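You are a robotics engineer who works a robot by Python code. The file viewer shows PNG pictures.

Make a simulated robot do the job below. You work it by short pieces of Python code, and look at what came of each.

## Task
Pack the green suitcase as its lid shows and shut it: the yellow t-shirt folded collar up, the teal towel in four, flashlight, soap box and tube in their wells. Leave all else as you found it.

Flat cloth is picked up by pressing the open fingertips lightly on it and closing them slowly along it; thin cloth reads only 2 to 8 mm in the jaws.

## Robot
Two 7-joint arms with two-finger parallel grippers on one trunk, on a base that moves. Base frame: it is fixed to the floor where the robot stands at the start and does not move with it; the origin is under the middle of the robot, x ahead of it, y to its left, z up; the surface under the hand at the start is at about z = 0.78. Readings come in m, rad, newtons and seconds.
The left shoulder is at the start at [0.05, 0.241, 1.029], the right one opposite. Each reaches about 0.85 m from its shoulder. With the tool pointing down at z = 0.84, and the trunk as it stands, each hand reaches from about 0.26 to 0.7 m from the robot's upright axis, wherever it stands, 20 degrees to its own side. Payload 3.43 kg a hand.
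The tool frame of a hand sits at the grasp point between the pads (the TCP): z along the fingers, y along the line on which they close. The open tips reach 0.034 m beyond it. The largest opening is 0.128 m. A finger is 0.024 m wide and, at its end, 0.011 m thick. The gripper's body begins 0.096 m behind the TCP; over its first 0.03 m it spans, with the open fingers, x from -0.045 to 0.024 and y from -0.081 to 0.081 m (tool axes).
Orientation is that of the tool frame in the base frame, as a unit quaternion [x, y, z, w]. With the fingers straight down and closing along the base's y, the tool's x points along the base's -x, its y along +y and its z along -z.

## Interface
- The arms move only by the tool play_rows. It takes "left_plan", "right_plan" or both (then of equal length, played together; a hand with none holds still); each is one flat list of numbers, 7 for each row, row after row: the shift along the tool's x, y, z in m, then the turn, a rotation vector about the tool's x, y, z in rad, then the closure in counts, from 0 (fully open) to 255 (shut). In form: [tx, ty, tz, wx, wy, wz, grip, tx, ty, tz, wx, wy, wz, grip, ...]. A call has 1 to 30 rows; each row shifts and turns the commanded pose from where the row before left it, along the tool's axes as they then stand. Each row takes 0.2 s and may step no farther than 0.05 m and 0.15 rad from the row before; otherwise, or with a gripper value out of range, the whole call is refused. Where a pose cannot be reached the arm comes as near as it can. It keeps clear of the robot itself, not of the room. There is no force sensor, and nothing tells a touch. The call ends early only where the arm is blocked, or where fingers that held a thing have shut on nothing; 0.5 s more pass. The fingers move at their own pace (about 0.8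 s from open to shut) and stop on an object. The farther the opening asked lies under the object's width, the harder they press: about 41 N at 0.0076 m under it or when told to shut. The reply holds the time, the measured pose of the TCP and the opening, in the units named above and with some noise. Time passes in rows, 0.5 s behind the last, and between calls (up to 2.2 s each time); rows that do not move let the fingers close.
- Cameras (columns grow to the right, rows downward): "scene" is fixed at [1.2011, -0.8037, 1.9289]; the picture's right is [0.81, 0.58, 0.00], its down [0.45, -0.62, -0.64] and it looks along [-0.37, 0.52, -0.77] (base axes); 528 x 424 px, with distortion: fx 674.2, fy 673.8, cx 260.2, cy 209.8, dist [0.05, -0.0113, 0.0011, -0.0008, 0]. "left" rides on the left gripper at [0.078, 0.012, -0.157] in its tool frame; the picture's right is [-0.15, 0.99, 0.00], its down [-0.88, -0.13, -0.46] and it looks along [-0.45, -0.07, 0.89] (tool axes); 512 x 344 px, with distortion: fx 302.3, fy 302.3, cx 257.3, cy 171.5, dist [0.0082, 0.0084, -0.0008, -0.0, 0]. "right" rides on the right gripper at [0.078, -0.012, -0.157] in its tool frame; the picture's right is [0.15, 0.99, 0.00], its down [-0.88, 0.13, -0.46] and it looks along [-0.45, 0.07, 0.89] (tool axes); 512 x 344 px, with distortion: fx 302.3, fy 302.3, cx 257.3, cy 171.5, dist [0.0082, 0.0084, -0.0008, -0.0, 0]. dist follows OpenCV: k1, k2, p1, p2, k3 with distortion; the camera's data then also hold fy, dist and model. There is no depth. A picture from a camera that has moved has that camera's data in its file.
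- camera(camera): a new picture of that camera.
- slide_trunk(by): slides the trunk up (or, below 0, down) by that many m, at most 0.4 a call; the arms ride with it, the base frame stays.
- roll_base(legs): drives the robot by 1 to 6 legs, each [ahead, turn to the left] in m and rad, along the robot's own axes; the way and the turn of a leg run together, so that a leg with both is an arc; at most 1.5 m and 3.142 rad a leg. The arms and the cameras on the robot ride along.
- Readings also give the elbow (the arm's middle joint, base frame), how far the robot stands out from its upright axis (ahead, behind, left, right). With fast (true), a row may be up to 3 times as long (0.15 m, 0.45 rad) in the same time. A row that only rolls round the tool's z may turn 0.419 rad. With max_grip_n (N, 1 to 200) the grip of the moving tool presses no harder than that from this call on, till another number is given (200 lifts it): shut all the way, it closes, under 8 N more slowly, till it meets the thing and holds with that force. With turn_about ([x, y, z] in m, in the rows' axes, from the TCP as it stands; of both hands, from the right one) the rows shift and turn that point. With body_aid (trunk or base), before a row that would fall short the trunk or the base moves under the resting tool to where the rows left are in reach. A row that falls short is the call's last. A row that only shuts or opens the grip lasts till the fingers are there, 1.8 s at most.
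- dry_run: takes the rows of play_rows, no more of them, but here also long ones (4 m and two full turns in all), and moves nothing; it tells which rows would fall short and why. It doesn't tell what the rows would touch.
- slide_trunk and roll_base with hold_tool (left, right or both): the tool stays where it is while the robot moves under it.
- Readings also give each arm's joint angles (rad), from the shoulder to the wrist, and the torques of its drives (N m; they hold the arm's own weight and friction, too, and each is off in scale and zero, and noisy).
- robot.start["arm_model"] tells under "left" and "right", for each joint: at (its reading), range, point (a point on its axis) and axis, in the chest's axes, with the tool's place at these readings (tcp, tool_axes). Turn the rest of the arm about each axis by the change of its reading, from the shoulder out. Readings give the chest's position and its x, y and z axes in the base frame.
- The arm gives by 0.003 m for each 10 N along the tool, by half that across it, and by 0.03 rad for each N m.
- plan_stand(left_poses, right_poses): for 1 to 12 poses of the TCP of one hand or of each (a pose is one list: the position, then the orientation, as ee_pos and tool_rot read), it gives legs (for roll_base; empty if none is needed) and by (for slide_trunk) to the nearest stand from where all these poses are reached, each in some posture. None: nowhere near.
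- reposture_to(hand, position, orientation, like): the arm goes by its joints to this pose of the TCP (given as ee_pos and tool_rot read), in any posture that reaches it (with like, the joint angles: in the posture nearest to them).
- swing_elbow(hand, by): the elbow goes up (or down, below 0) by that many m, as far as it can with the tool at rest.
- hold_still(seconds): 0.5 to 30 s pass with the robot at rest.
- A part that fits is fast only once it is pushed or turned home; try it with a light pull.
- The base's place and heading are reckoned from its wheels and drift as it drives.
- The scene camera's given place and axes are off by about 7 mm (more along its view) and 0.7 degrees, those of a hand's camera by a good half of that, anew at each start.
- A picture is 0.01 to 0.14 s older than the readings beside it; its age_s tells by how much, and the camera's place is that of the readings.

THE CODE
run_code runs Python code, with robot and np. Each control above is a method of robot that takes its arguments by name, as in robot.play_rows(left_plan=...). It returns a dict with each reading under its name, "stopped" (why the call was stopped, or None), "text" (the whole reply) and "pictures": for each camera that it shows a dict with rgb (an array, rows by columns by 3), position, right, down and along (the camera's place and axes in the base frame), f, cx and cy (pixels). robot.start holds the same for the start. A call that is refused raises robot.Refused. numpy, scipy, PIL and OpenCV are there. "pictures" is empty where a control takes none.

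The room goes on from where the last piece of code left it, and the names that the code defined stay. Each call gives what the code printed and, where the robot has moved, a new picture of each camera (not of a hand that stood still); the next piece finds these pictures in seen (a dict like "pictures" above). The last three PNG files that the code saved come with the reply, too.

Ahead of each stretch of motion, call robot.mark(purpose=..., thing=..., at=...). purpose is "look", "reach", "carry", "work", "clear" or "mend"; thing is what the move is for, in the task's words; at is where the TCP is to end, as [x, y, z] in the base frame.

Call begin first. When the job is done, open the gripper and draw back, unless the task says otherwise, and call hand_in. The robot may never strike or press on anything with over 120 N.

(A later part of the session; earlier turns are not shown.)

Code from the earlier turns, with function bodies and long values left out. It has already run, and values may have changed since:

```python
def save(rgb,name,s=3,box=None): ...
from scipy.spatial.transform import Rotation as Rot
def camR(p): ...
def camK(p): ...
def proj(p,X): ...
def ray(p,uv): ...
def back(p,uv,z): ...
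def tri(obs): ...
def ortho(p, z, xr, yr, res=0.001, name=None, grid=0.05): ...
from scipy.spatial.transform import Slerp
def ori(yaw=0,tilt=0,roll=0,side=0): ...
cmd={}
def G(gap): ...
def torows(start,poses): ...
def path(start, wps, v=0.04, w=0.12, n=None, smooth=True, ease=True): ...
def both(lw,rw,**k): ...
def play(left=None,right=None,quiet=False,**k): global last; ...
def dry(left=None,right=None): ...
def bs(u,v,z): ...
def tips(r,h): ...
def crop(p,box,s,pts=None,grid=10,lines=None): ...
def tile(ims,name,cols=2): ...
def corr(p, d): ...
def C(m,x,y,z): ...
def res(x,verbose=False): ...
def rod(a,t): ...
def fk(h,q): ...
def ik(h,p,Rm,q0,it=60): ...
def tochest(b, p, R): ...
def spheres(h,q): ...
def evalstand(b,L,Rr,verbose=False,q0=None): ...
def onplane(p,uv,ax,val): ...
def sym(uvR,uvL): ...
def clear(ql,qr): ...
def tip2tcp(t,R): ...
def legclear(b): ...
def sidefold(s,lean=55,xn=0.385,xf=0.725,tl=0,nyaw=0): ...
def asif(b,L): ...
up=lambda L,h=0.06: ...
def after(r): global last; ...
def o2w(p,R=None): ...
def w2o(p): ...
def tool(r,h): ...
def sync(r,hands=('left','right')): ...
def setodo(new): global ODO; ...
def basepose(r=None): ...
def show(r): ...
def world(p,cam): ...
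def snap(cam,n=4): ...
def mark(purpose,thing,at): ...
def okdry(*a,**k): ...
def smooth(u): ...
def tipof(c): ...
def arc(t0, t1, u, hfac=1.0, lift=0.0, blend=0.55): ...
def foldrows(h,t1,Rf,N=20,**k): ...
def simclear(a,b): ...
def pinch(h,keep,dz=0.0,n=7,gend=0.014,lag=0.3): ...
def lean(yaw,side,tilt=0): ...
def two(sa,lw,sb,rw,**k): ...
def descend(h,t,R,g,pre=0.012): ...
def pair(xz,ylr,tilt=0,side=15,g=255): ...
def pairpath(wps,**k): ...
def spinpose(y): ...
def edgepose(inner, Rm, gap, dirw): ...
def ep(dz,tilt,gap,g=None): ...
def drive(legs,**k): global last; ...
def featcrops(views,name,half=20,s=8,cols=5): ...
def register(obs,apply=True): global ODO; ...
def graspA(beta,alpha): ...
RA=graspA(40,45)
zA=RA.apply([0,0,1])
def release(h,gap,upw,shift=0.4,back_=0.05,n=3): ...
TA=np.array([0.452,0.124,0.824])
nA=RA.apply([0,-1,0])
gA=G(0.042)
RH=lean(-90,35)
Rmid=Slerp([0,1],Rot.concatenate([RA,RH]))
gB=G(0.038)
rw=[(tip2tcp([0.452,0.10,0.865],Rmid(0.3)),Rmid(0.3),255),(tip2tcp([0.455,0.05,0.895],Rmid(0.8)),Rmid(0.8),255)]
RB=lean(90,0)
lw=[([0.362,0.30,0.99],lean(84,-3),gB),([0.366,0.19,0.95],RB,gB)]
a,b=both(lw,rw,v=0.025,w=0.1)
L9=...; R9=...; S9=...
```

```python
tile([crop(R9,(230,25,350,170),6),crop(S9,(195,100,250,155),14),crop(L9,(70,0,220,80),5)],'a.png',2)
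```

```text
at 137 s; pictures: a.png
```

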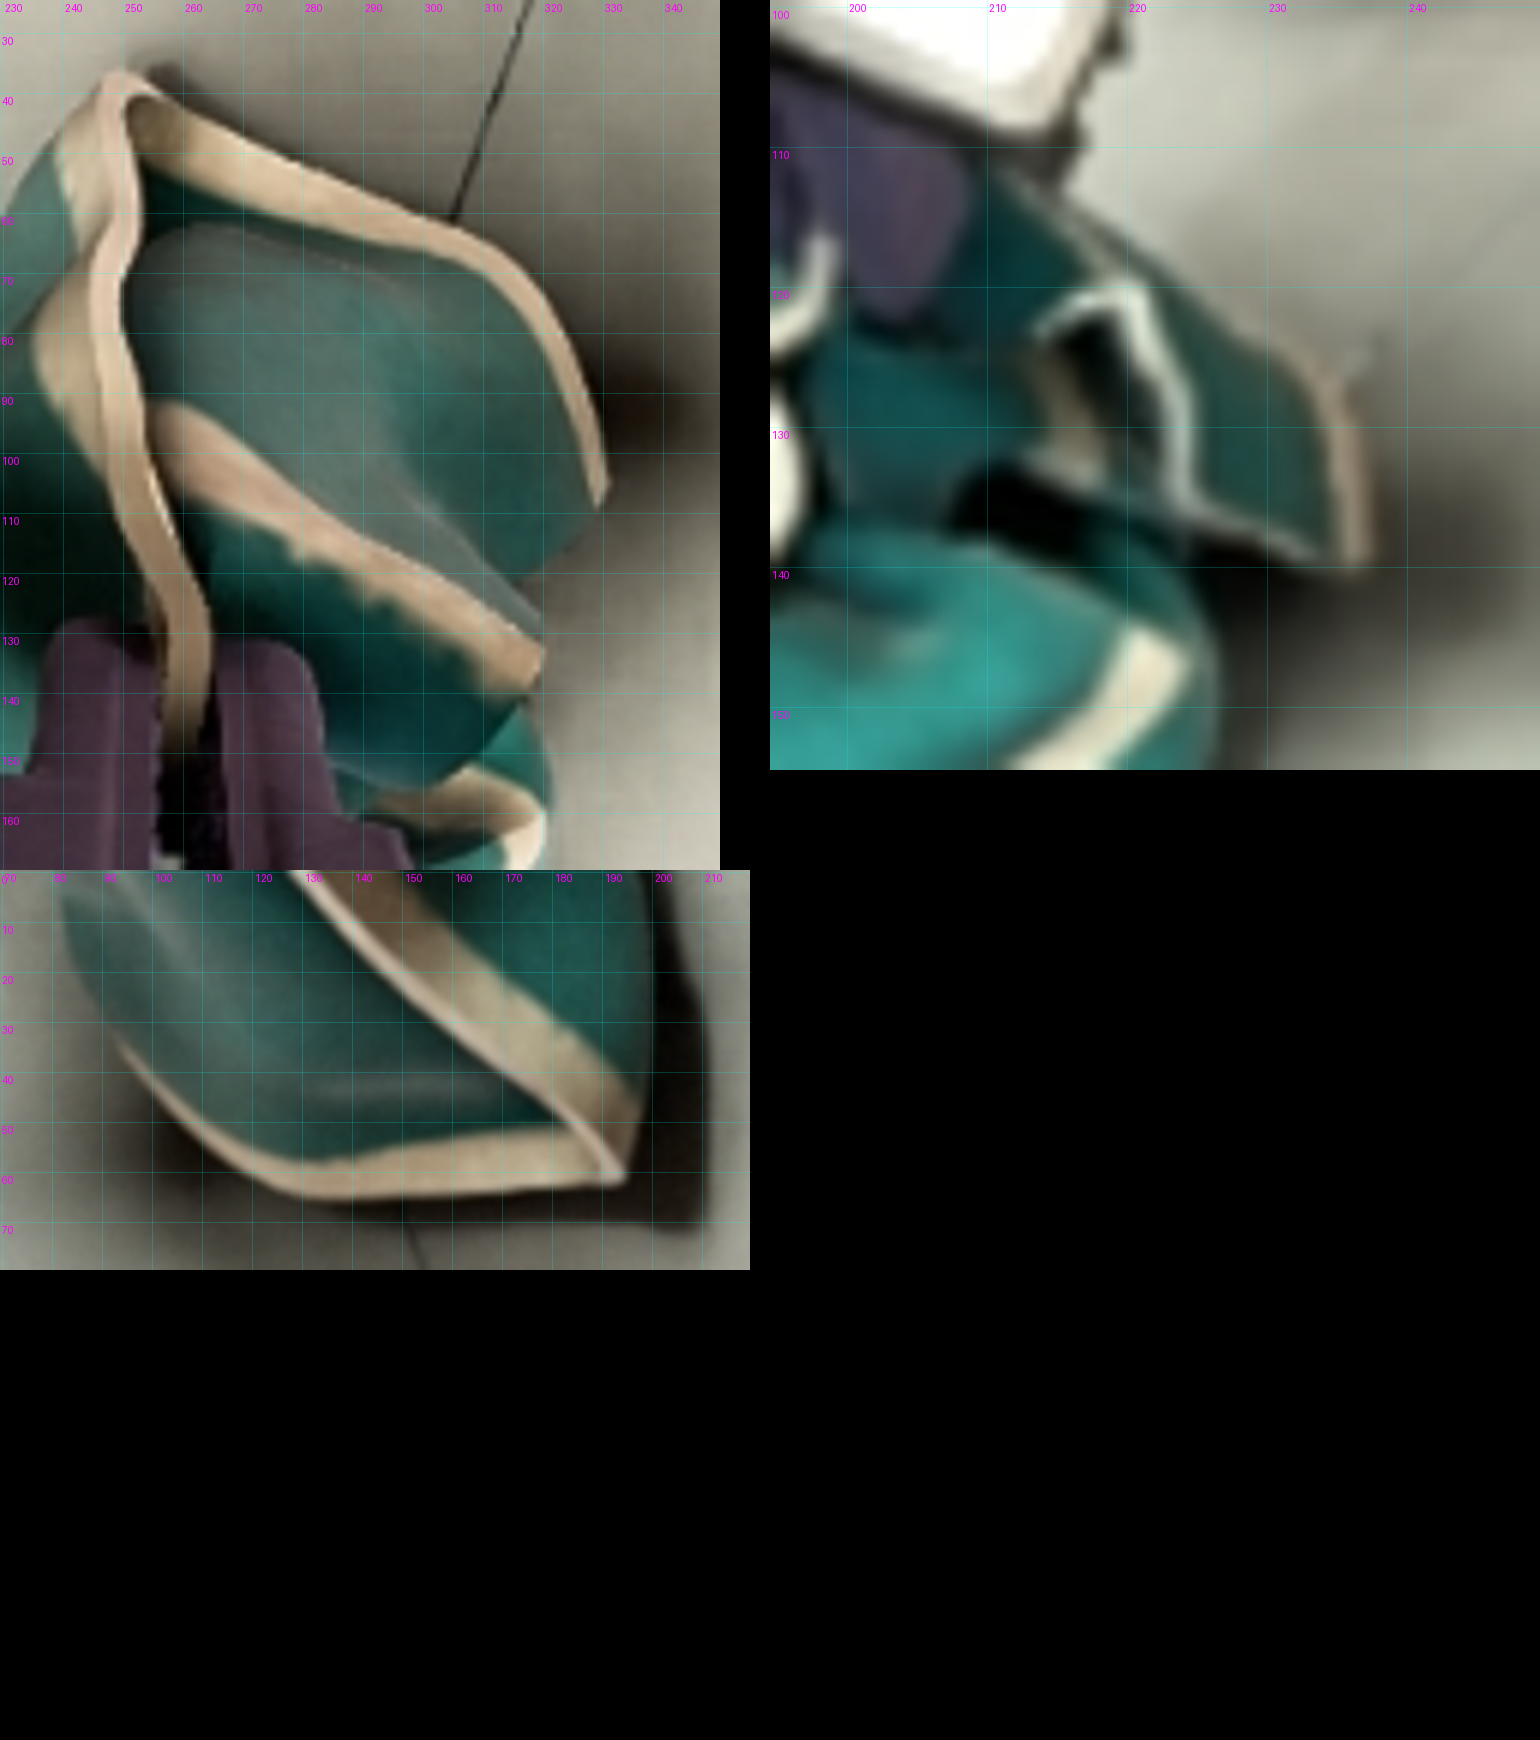

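```python
print('B',tri([(R9,(331,106)),(S9,(237,140))]))
print('edge bend',tri([(R9,(316,69)),(S9,(234.5,126))]))
print('edge bend L',tri([(R9,(305,62)),(L9,(128,65))]))
print('fold2',tri([(R9,(249,36)),(L9,(194,62))]))
print('side low',tri([(R9,(315,122)),(S9,(224,135.5))]))
print('stripe',tri([(R9,(320,133)),(S9,(220,119.5))]))
for uv in [(331,106),(325,82),(316,69)]:
    print([ (z,back(R9,[uv],z)[0].round(3).tolist(),proj(S9,back(R9,[uv],z))[0].round(1).tolist(),proj(L9,back(R9,[uv],z))[0].round(0).tolist()) for z in (0.79,0.81,0.83)])
```

```text
B (array([0.5033, 0.1175, 0.7907]), [[-0.2, 0.1], [0.1, -0.0]])
edge bend (array([0.4767, 0.1437, 0.8018]), [[-0.2, 0.1], [0.1, -0.0]])
edge bend L (array([0.4655, 0.1396, 0.8261]), [[1.2, -1.1], [0.5, -1.5]])
fold2 (array([0.4095, 0.1464, 0.8226]), [[0.5, -0.4], [0.2, -0.6]])
side low (array([0.4894, 0.09  , 0.8207]), [[-2.8, 1.7], [1.2, -0.4]])
stripe (array([0.491 , 0.0737, 0.8843]), [[-1.7, 1.0], [0.6, -0.2]])
[(0.79, [0.504, 0.118, 0.79], [237.3, 140.1], [96.0, 40.0]), (0.81, [0.501, 0.113, 0.81], [235.1, 134.9], [86.0, 35.0]), (0.83, [0.499, 0.108, 0.83], [233.0, 129.6], [73.0, 30.0])]
[(0.79, [0.49, 0.139, 0.79], [237.8, 132.9], [118.0, 61.0]), (0.81, [0.489, 0.132, 0.81], [235.6, 128.1], [108.0, 56.0]), (0.83, [0.487, 0.126, 0.83], [233.5, 123.3], [96.0, 51.0])]
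[(0.79, [0.477, 0.148, 0.79], [235.8, 128.6], [134.0, 69.0]), (0.81, [0.477, 0.141, 0.81], [233.8, 124.1], [124.0, 65.0]), (0.83, [0.476, 0.134, 0.83], [231.7, 119.5], [113.0, 59.0])]
at 137 s; pictures: none, as the robot has not moved
```

```python
R1=lean(-90,20); R2=lean(-90,12,10)
rw=[(tip2tcp([0.475,0.055,1.0],R1),R1,255),(tip2tcp([0.48,0.065,1.25],R2),R2,255)]
RL2=lean(90,-60)
lw=[([0.39,0.25,1.0],lean(90,-20),G(0.05)),([0.43,0.30,1.05],RL2,G(0.06))]
a,b=both(lw,rw,v=0.03,w=0.1)
simclear(a,b)
if okdry(a,b):
    mark('work','teal towel',b[-1][0]); play(a,b)
    L9=snap('left',1); R9=snap('right',1); S9=snap('scene',1)
    tile([crop(L9,(60,0,400,260),3,grid=20),crop(S9,(140,0,290,200),4.5,grid=20)],'a.png')
```

```text
model: ik err 0.000, arms 0.082, chest 0.145, min elbow 1.00
every row is in reach
left pos [0.4298 0.3002 1.05  ] err [-0.2  0.2  0. ] rot err 0.005 gap 0.0605 q [1.653, 0.379, -1.475, 1.091, -0.536, 1.513, -1.367]
right pos [0.4741 0.0585 1.2829] err [-0.2  0.5  0.1] rot err 0.007 gap 0.0047 q [2.723, 0.712, -1.833, 1.393, -0.883, 1.958, -0.25]
t 139.8 stopped None base [ 0.022  0.061 32.297  1.099]
at 143 s; pictures: scene, right, left
```

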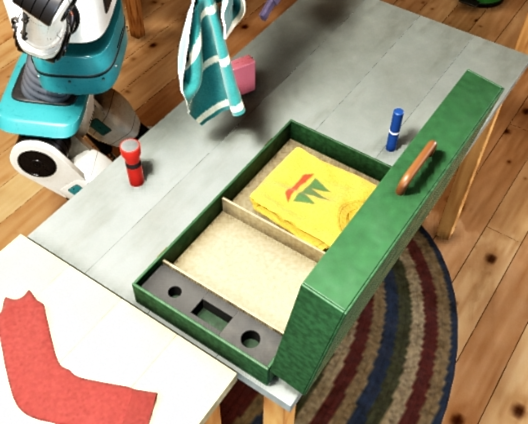

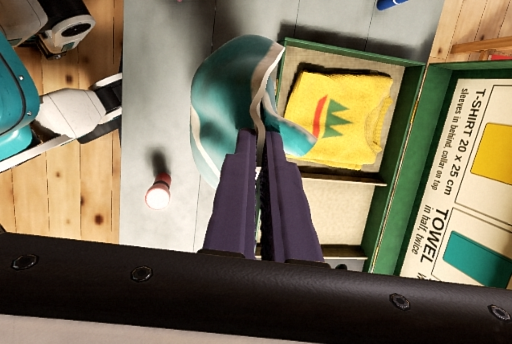

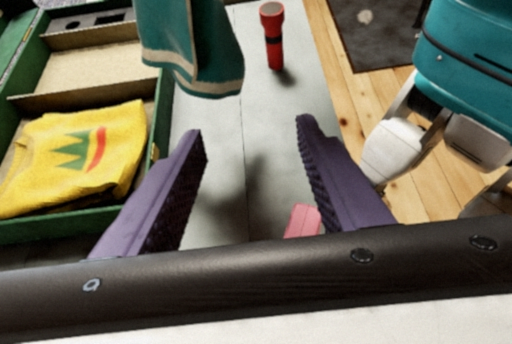

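```python
L9=snap('left',1); R9=snap('right',1); S9=snap('scene',1)
tile([crop(S9,(165,0,285,135),7),crop(R9,(180,25,330,200),5.4)],'d.png')
crop(L9,(110,0,270,110),6).save('e.png')
```

```text
at 147 s; pictures: d.png, e.png
```

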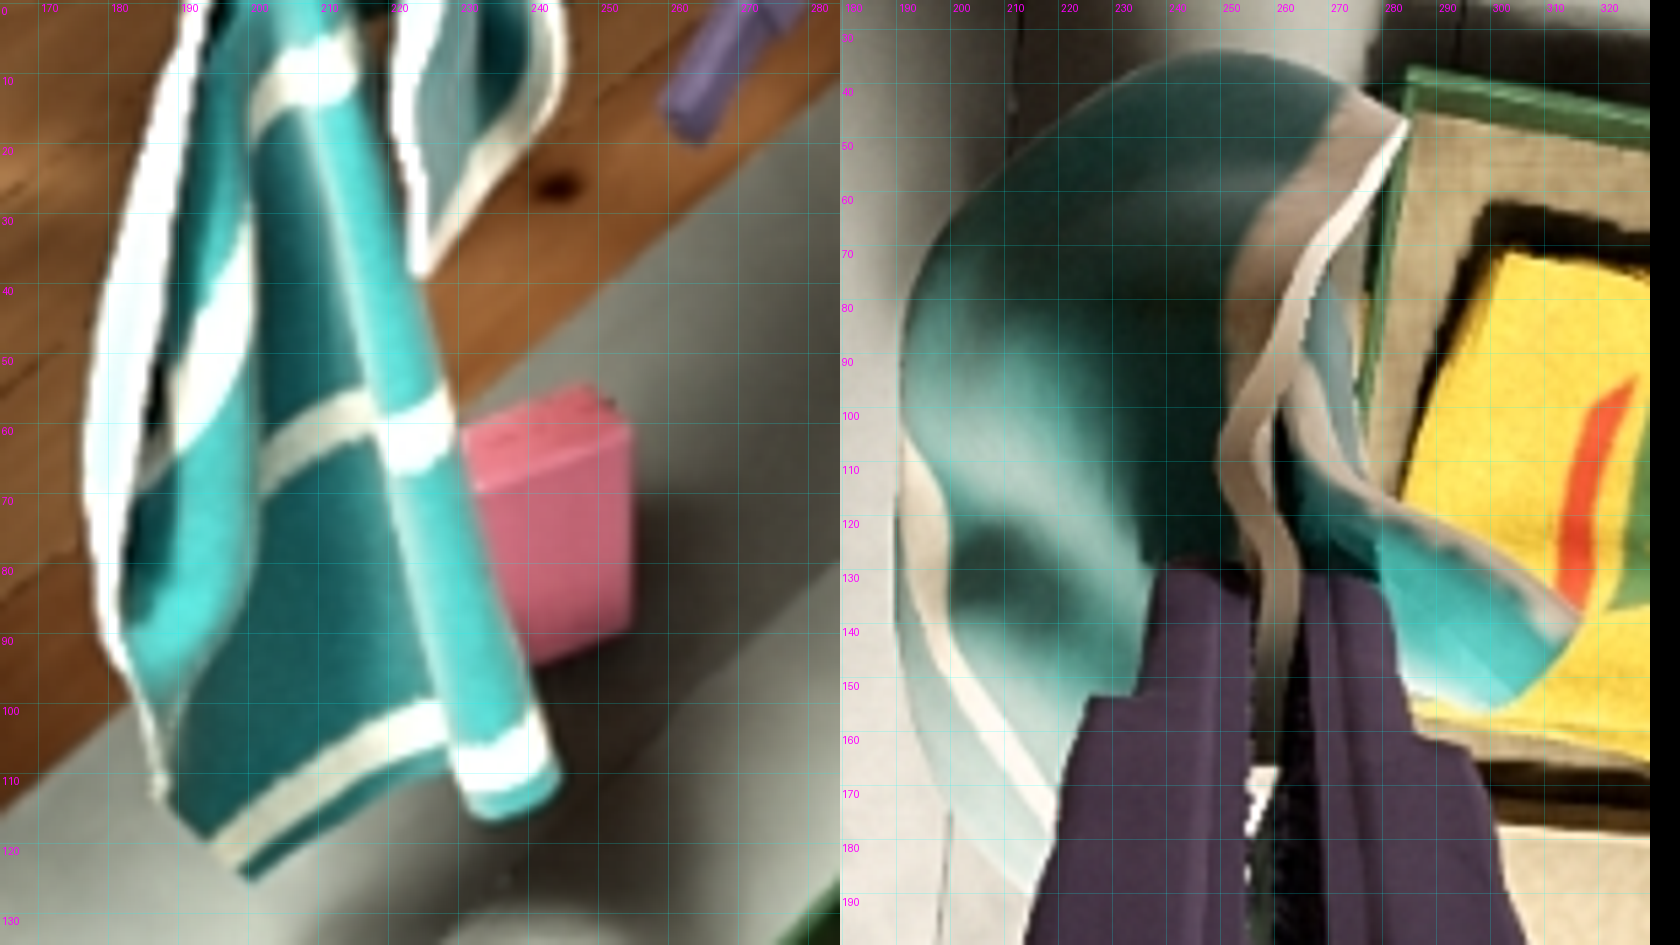

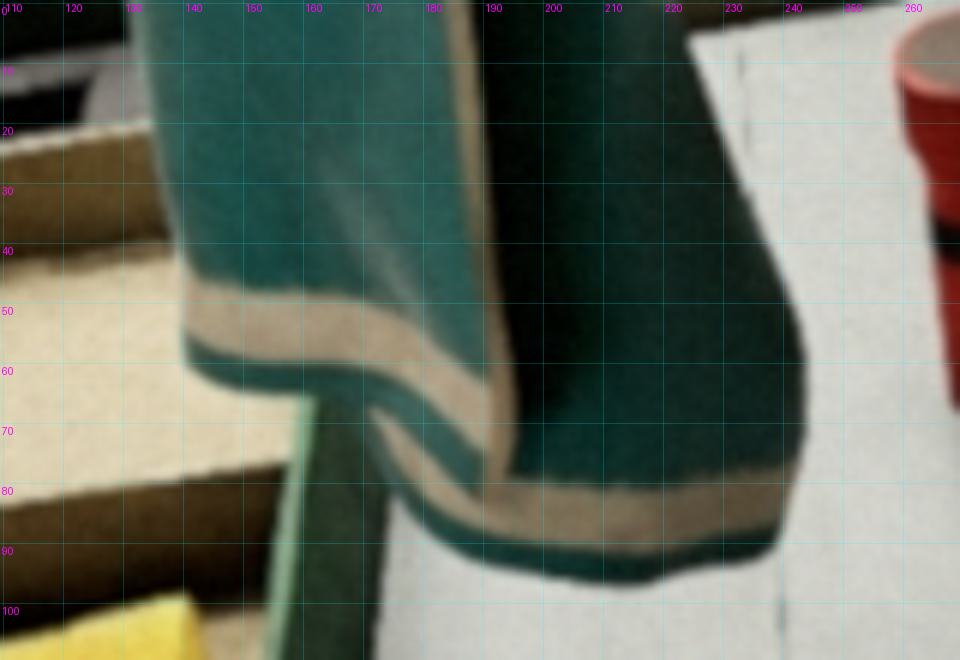

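```python
for nm,s_ in [('B',(224.5,38)),('bend',(244,11)),('roll bottom',(238,116)),('C',(186,113)),('low',(200,125))]:
    X=[onplane(S9,[s_],2,z)[0] for z in np.arange(0.86,1.2,0.04)]
    print(nm,[(x.round(3).tolist(),proj(R9,x)[0].round(0).tolist(),proj(L9,x)[0].round(0).tolist()) for x in X if 0.38<x[0]<0.6 and -0.05<x[1]<0.2])
print(tri([(S9,(245,111)),(L9,(140,58))]), tri([(S9,(245,111)),(R9,(314,138))]))
print(tri([(S9,(224.5,38)),(R9,(277,110))]))
```

```text
B [([0.432, 0.175, 1.02], [196.0, 21.0], [242.0, 62.0]), ([0.465, 0.132, 1.06], [222.0, 60.0], [192.0, -5.0]), ([0.499, 0.089, 1.1], [251.0, 102.0], [137.0, -79.0]), ([0.533, 0.046, 1.14], [283.0, 149.0], [75.0, -162.0]), ([0.567, 0.004, 1.18], [319.0, 202.0], [2.0, -262.0])]
bend [([0.477, 0.188, 1.1], [242.0, 2.0], [151.0, -21.0]), ([0.512, 0.14, 1.14], [278.0, 53.0], [74.0, -125.0]), ([0.546, 0.093, 1.18], [317.0, 111.0], [-19.0, -251.0])]
roll bottom [([0.501, 0.127, 0.86], [232.0, 73.0], [211.0, 142.0]), ([0.527, 0.092, 0.9], [247.0, 95.0], [185.0, 107.0]), ([0.553, 0.057, 0.94], [263.0, 119.0], [157.0, 69.0]), ([0.579, 0.023, 0.98], [281.0, 145.0], [126.0, 28.0])]
C [([0.396, 0.064, 0.86], [171.0, 100.0], [279.0, 100.0]), ([0.426, 0.032, 0.9], [186.0, 122.0], [254.0, 67.0]), ([0.456, -0.001, 0.94], [202.0, 147.0], [228.0, 31.0]), ([0.486, -0.033, 0.98], [220.0, 173.0], [199.0, -7.0])]
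low [([0.448, 0.051, 0.86], [199.0, 110.0], [245.0, 99.0]), ([0.476, 0.019, 0.9], [213.0, 132.0], [221.0, 66.0]), ([0.504, -0.013, 0.94], [229.0, 156.0], [195.0, 32.0]), ([0.532, -0.044, 0.98], [247.0, 182.0], [167.0, -6.0])]
(array([0.5676, 0.0602, 0.9606]), [[-0.9, -0.2], [-1.3, 0.9]]) (array([0.6098, 0.0331, 1.0083]), [[7.8, -2.2], [-8.8, 6.3]])
(array([0.5192, 0.0786, 1.1174]), [[4.6, -1.1], [-6.9, 5.1]])
at 147 s; pictures: none, as the robot has not moved
```

```python
def Rz(d): return Rot.from_euler('z',d,degrees=True)
R2=Rz(12)*lean(-90,14,22)
RL3=Rz(-12)*lean(90,-90)
a,b=both([(tip2tcp([0.425,0.215,1.09],RL3),RL3,G(0.06))],[(tip2tcp([0.39,0.055,1.25],R2),R2,255)],v=0.02,w=0.1)
simclear(a,b)
if okdry(a,b):
    mark('reach','teal towel',[0.41,0.13,1.1]); play(a,b)
    L10=snap('left',1); R10=snap('right',1); S10=snap('scene',1)
    tile([crop(L10,(120,0,380,260),3.6,grid=20),crop(S10,(125,0,245,135),7,grid=10)],'f.png')
```

```text
model: ik err 0.000, arms 0.218, chest 0.105, min elbow 0.81
every row is in reach
left pos [0.432  0.2483 1.0896] err [-0.   0.1 -0.4] rot err 0.006 gap 0.0605 q [1.45, 0.152, -1.306, 0.808, -0.25, 1.714, -1.473]
right pos [0.3796 0.0451 1.2798] err [-0.1  0.8 -0.8] rot err 0.006 gap 0.0043 q [2.834, 0.833, -1.628, 1.765, -0.833, 1.89, -0.157]
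t 152.9 stopped None base [ 0.022  0.061 32.297  1.1  ]
at 156 s; pictures: scene, right, left, f.png
```

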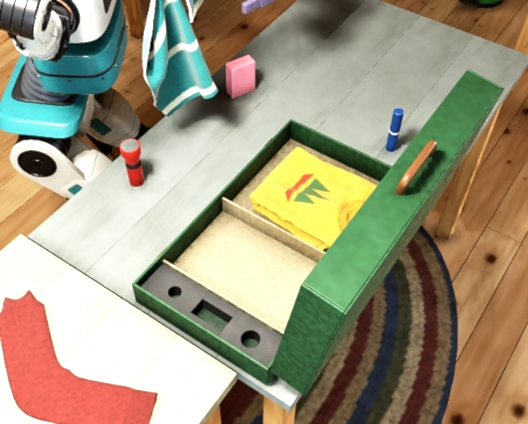

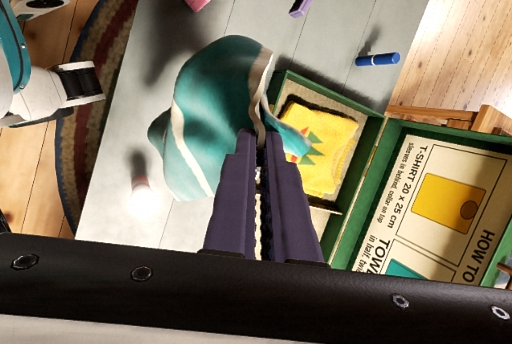

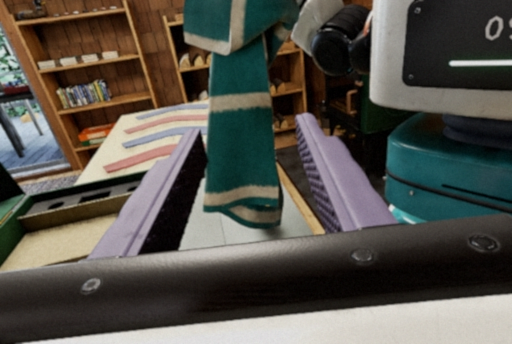

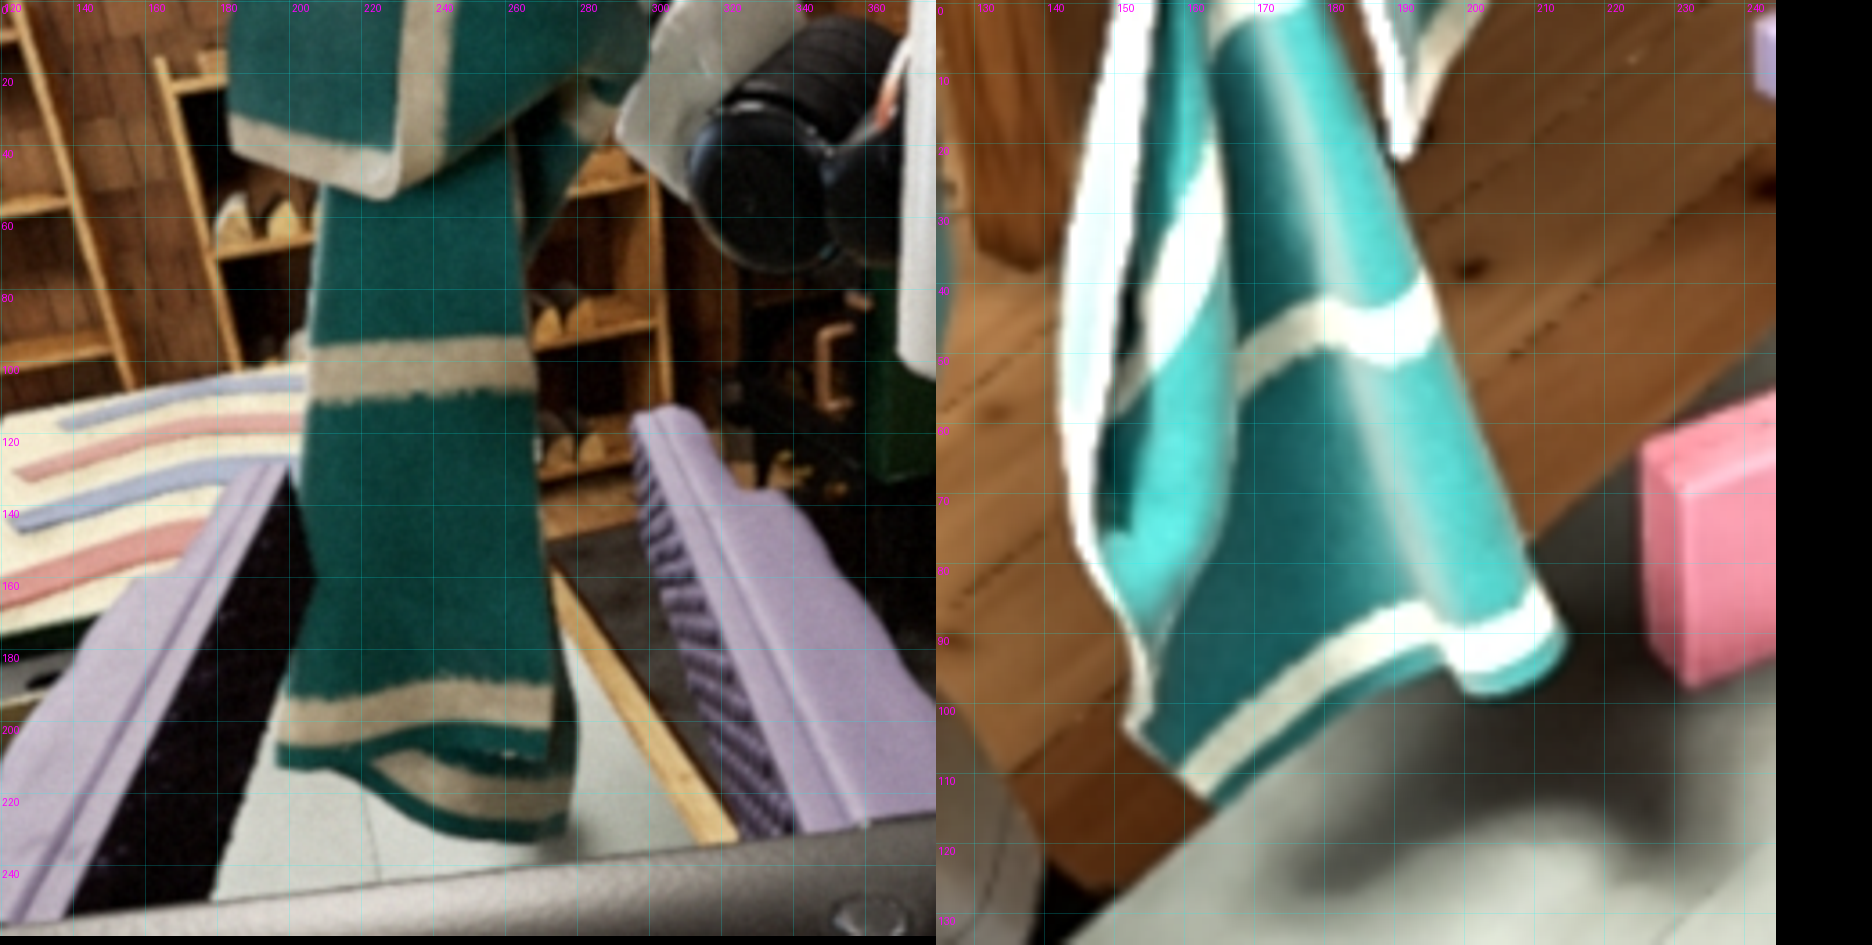

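```python
print('B',tri([(L10,(184,42)),(S10,(191.5,22))]))
print('fold2',tri([(L10,(227,54)),(R10,(276,56))]))
print('D',tri([(L10,(271,211)),(R10,(240,110))]))
def curve_on_ray(pa,uv,pb,ds): 
    d=ray(pa,[uv])[0]; return [((pa['position']+d*t).round(3).tolist(),proj(pb,pa['position']+d*t)[0].round(1).tolist()) for t in ds]
print('side up',curve_on_ray(L10,(183,2),S10,np.arange(0.26,0.40,0.02)))
print('band mid',curve_on_ray(L10,(200,47),S10,np.arange(0.26,0.38,0.02)))
print('band 3/4',curve_on_ray(L10,(215,52),S10,np.arange(0.26,0.38,0.02)))
tile([crop(R10,(220,25,330,170),7),crop(L10,(165,0,300,80),7)],'g.png')
```

```text
B (array([0.4544, 0.0435, 1.1452]), [[-0.0, 0.0], [-0.0, -0.0]])
fold2 (array([0.4263, 0.1442, 1.1379]), [[-5.4, -1.4], [-3.8, -2.1]])
D (array([0.4356, 0.1024, 0.9726]), [[-33.5, -8.8], [-20.0, -17.7]])
side up [([0.447, 0.141, 1.176], [218.1, -15.8]), ([0.447, 0.121, 1.177], [211.9, -11.8]), ([0.447, 0.101, 1.178], [205.6, -7.7]), ([0.447, 0.081, 1.179], [199.2, -3.6]), ([0.446, 0.061, 1.18], [192.7, 0.7]), ([0.446, 0.041, 1.181], [186.1, 5.0]), ([0.446, 0.021, 1.182], [179.3, 9.3]), ([0.446, 0.001, 1.184], [172.4, 13.8])]
band mid [([0.442, 0.141, 1.144], [216.8, -2.9]), ([0.441, 0.121, 1.143], [210.6, 2.1]), ([0.441, 0.101, 1.142], [204.3, 7.2]), ([0.44, 0.081, 1.14], [198.0, 12.4]), ([0.439, 0.062, 1.139], [191.5, 17.6]), ([0.439, 0.042, 1.138], [185.0, 22.9])]
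band 3/4 [([0.431, 0.142, 1.139], [213.0, -2.6]), ([0.43, 0.122, 1.137], [206.6, 2.4]), ([0.428, 0.103, 1.136], [200.0, 7.5]), ([0.427, 0.083, 1.134], [193.4, 12.6]), ([0.425, 0.063, 1.132], [186.7, 17.8]), ([0.424, 0.043, 1.131], [179.9, 23.1])]
at 156 s; pictures: g.png
```

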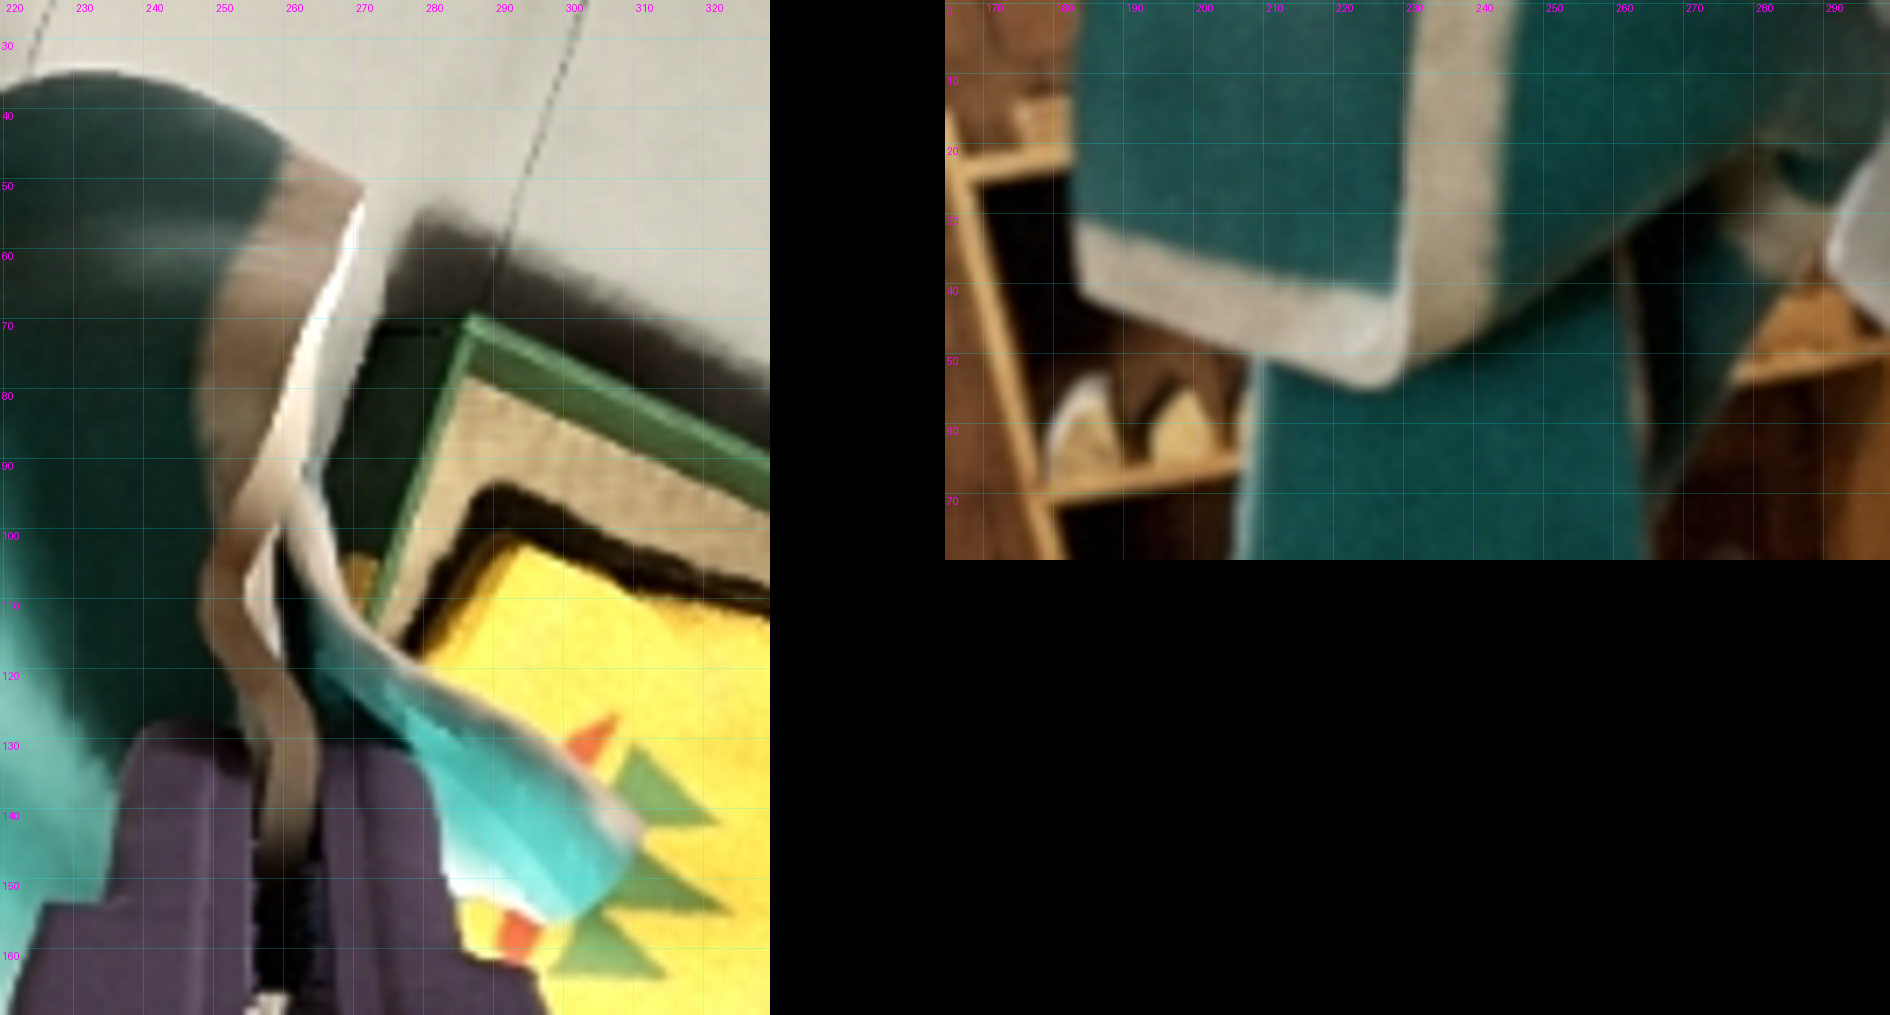

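```python
print(proj(R10,[0.4544,0.0435,1.1452]))
def frame(z,xhint):
    z=np.array(z,float); z/=np.linalg.norm(z); x=np.array(xhint,float); x=x-z*(x@z); x/=np.linalg.norm(x); return Rot.from_matrix(np.c_[x,np.cross(z,x),z])
def azel(az,el): az,el=np.radians([az,el]); return np.array([np.cos(el)*np.cos(az),np.cos(el)*np.sin(az),np.sin(el)])
x0_=R2.apply([1,0,0]); az0=np.degrees(np.arctan2(x0_[1],x0_[0])); print(az0)
Ra=frame(azel(50,-68),azel(az0+70,0)); Rb=frame(azel(55,-69),azel(az0+138,0))
RL4=frame(azel(-108,25),[0,0,1])
a,b=both([(tip2tcp([0.43,0.205,1.085],RL4),RL4,G(0.05))],[(tip2tcp([0.415,0.05,1.255],Ra),Ra,255),(tip2tcp([0.435,0.045,1.26],Rb),Rb,255)],v=0.02,w=0.12)
simclear(a,b)
if okdry(a,b):
    play(a,b); robot.hold_still(seconds=1.0)
    L11=snap('left',1); R11=snap('right',1); S11=snap('scene',1)
    tile([crop(L11,(130,0,390,260),3.6,grid=20),crop(R11,(160,20,380,240),4.2,grid=20)],'h.png'); crop(S11,(140,0,260,135),6).save('i.png')
```

```text
[[265.8925 156.3266]]
107.3359406934369
model: ik err 0.000, arms 0.218, chest 0.106, min elbow 0.48
every row is in reach
left pos [0.439  0.2341 1.0703] err [-0.6 -0.2 -0.3] rot err 0.004 gap 0.0511 q [1.257, -0.082, -1.199, 0.487, -0.066, 1.925, -1.52]
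right pos [0.4276 0.035  1.2915] err [-0.4 -0.  -0.2] rot err 0.005 gap 0.0043 q [2.681, 0.829, -1.56, 1.564, -0.897, 2.016, -2.759]
t 162.9 stopped None base [ 0.022  0.061 32.297  1.099]
at 165 s; pictures: scene, right, left, h.png, i.png
```

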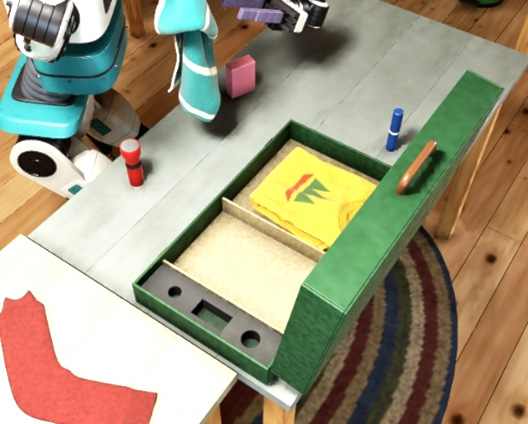

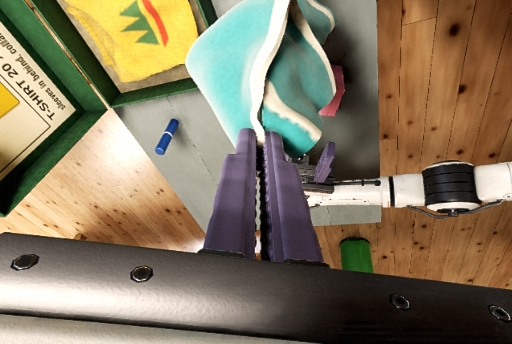

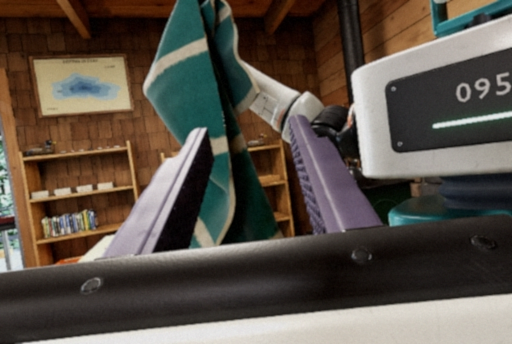

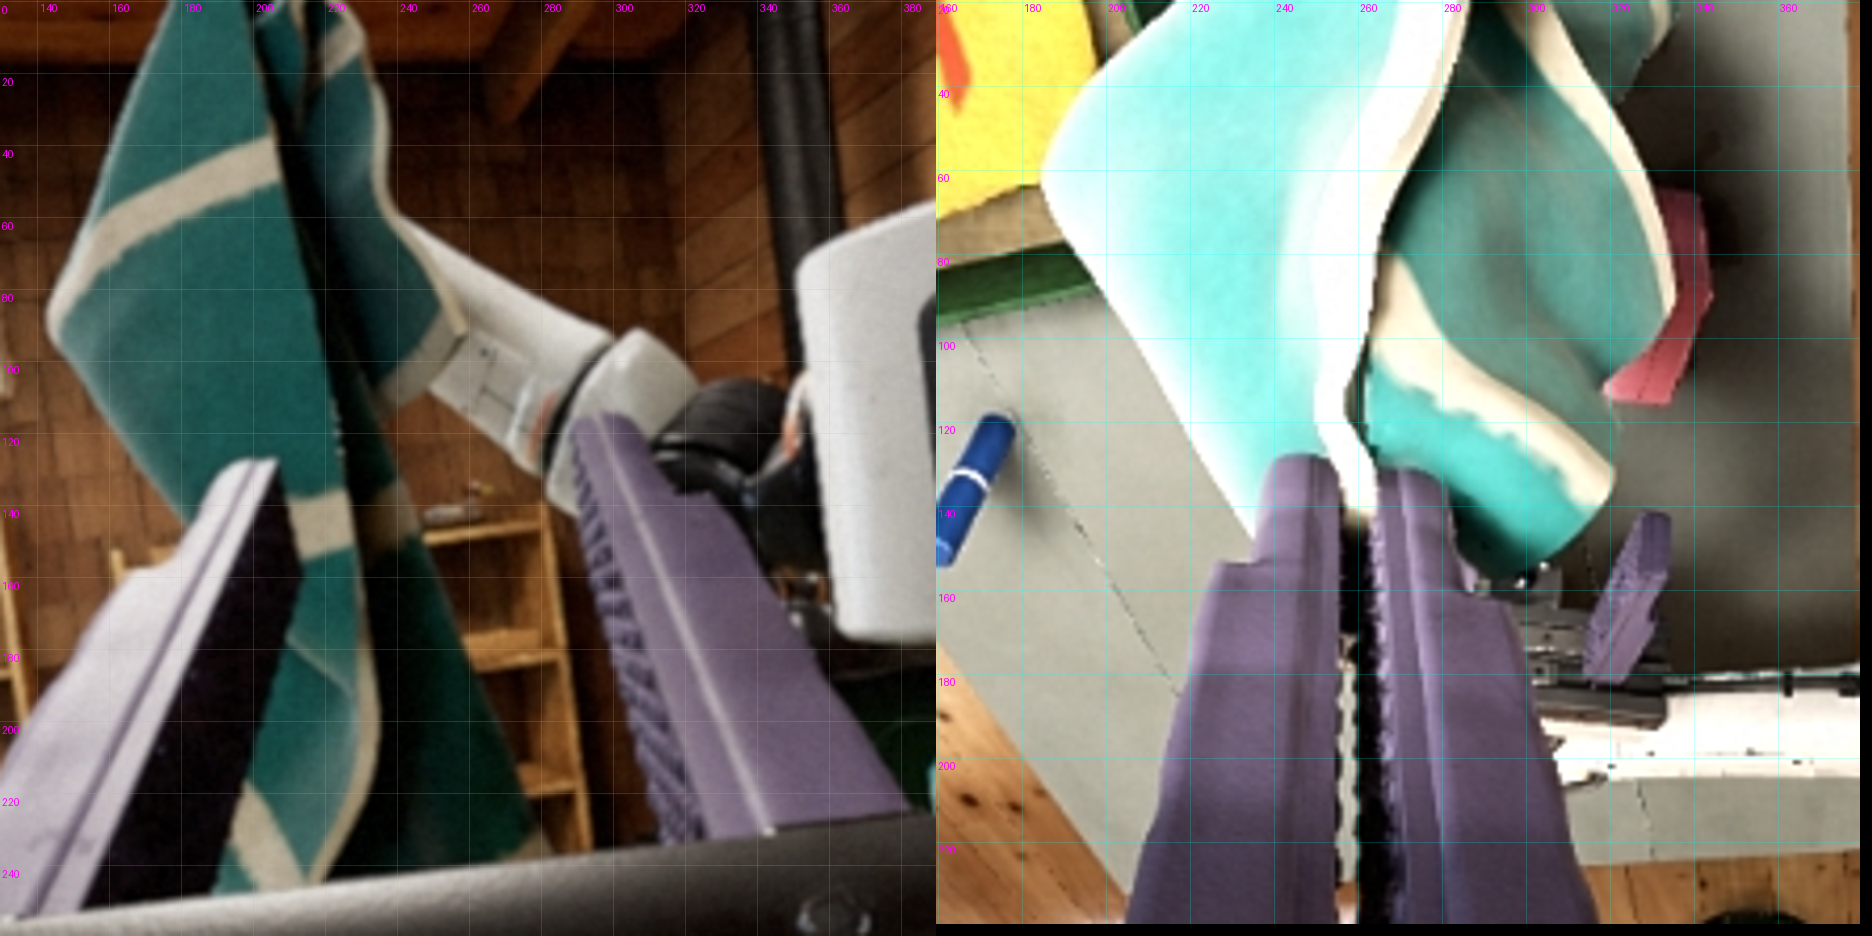

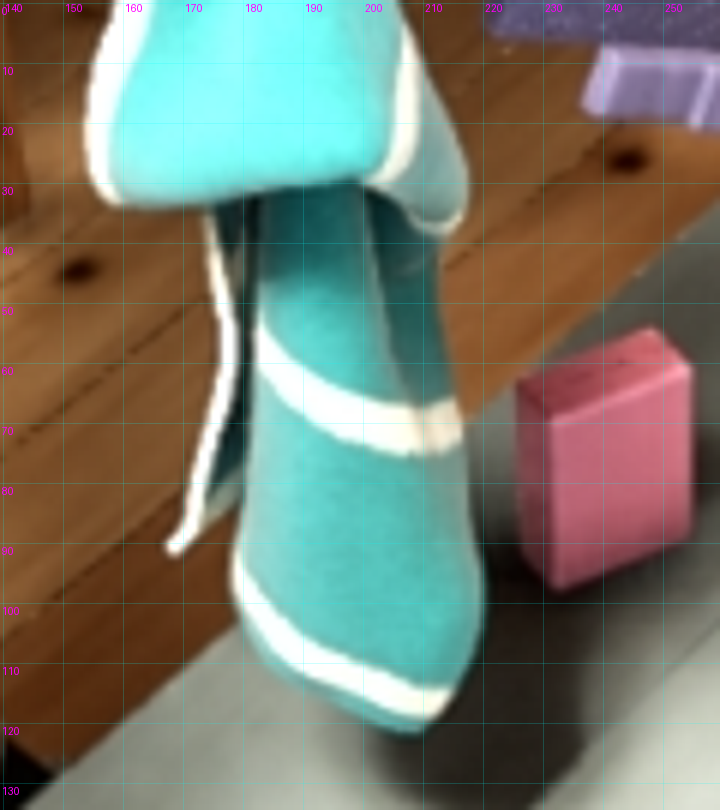

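```python
print(tri([(L11,(259,93)),(R11,(334,93))]))
```

```text
(array([0.3849, 0.092 , 1.1388]), [[-0.0, 0.0], [0.0, 0.0]])
at 165 s; pictures: none, as the robot has not moved
```

```python
crop(L11,(150,0,350,200),4,grid=20).save('a.png')
crop(R11,(230,0,430,200),4,grid=20).save('b.png')
tile([crop(L11,(0,0,512,344),1.5,grid=0),crop(R11,(0,0,512,344),1.5,grid=0),crop(S11,(0,0,528,424),1.4,grid=0)],'c.png')
for h in ('left','right'): print(h,tipof(cmd[h]),cmd[h][1].as_matrix().round(2).T,cmd[h][2])
print(L11['position'],R11['position'])
```

```text
left [0.43  0.205 1.085] [[ 0.13  0.4   0.91]
 [-0.95  0.31  0.  ]
 [-0.28 -0.86  0.42]] 155.54602184087364
right [0.435 0.045 1.26 ] [[-0.37 -0.86 -0.35]
 [-0.91  0.42 -0.07]
 [ 0.21  0.29 -0.93]] 255.0
[0.4774 0.3991 1.0693] [ 0.3786 -0.0804  1.4107]
at 165 s; pictures: a.png, b.png, c.png
```

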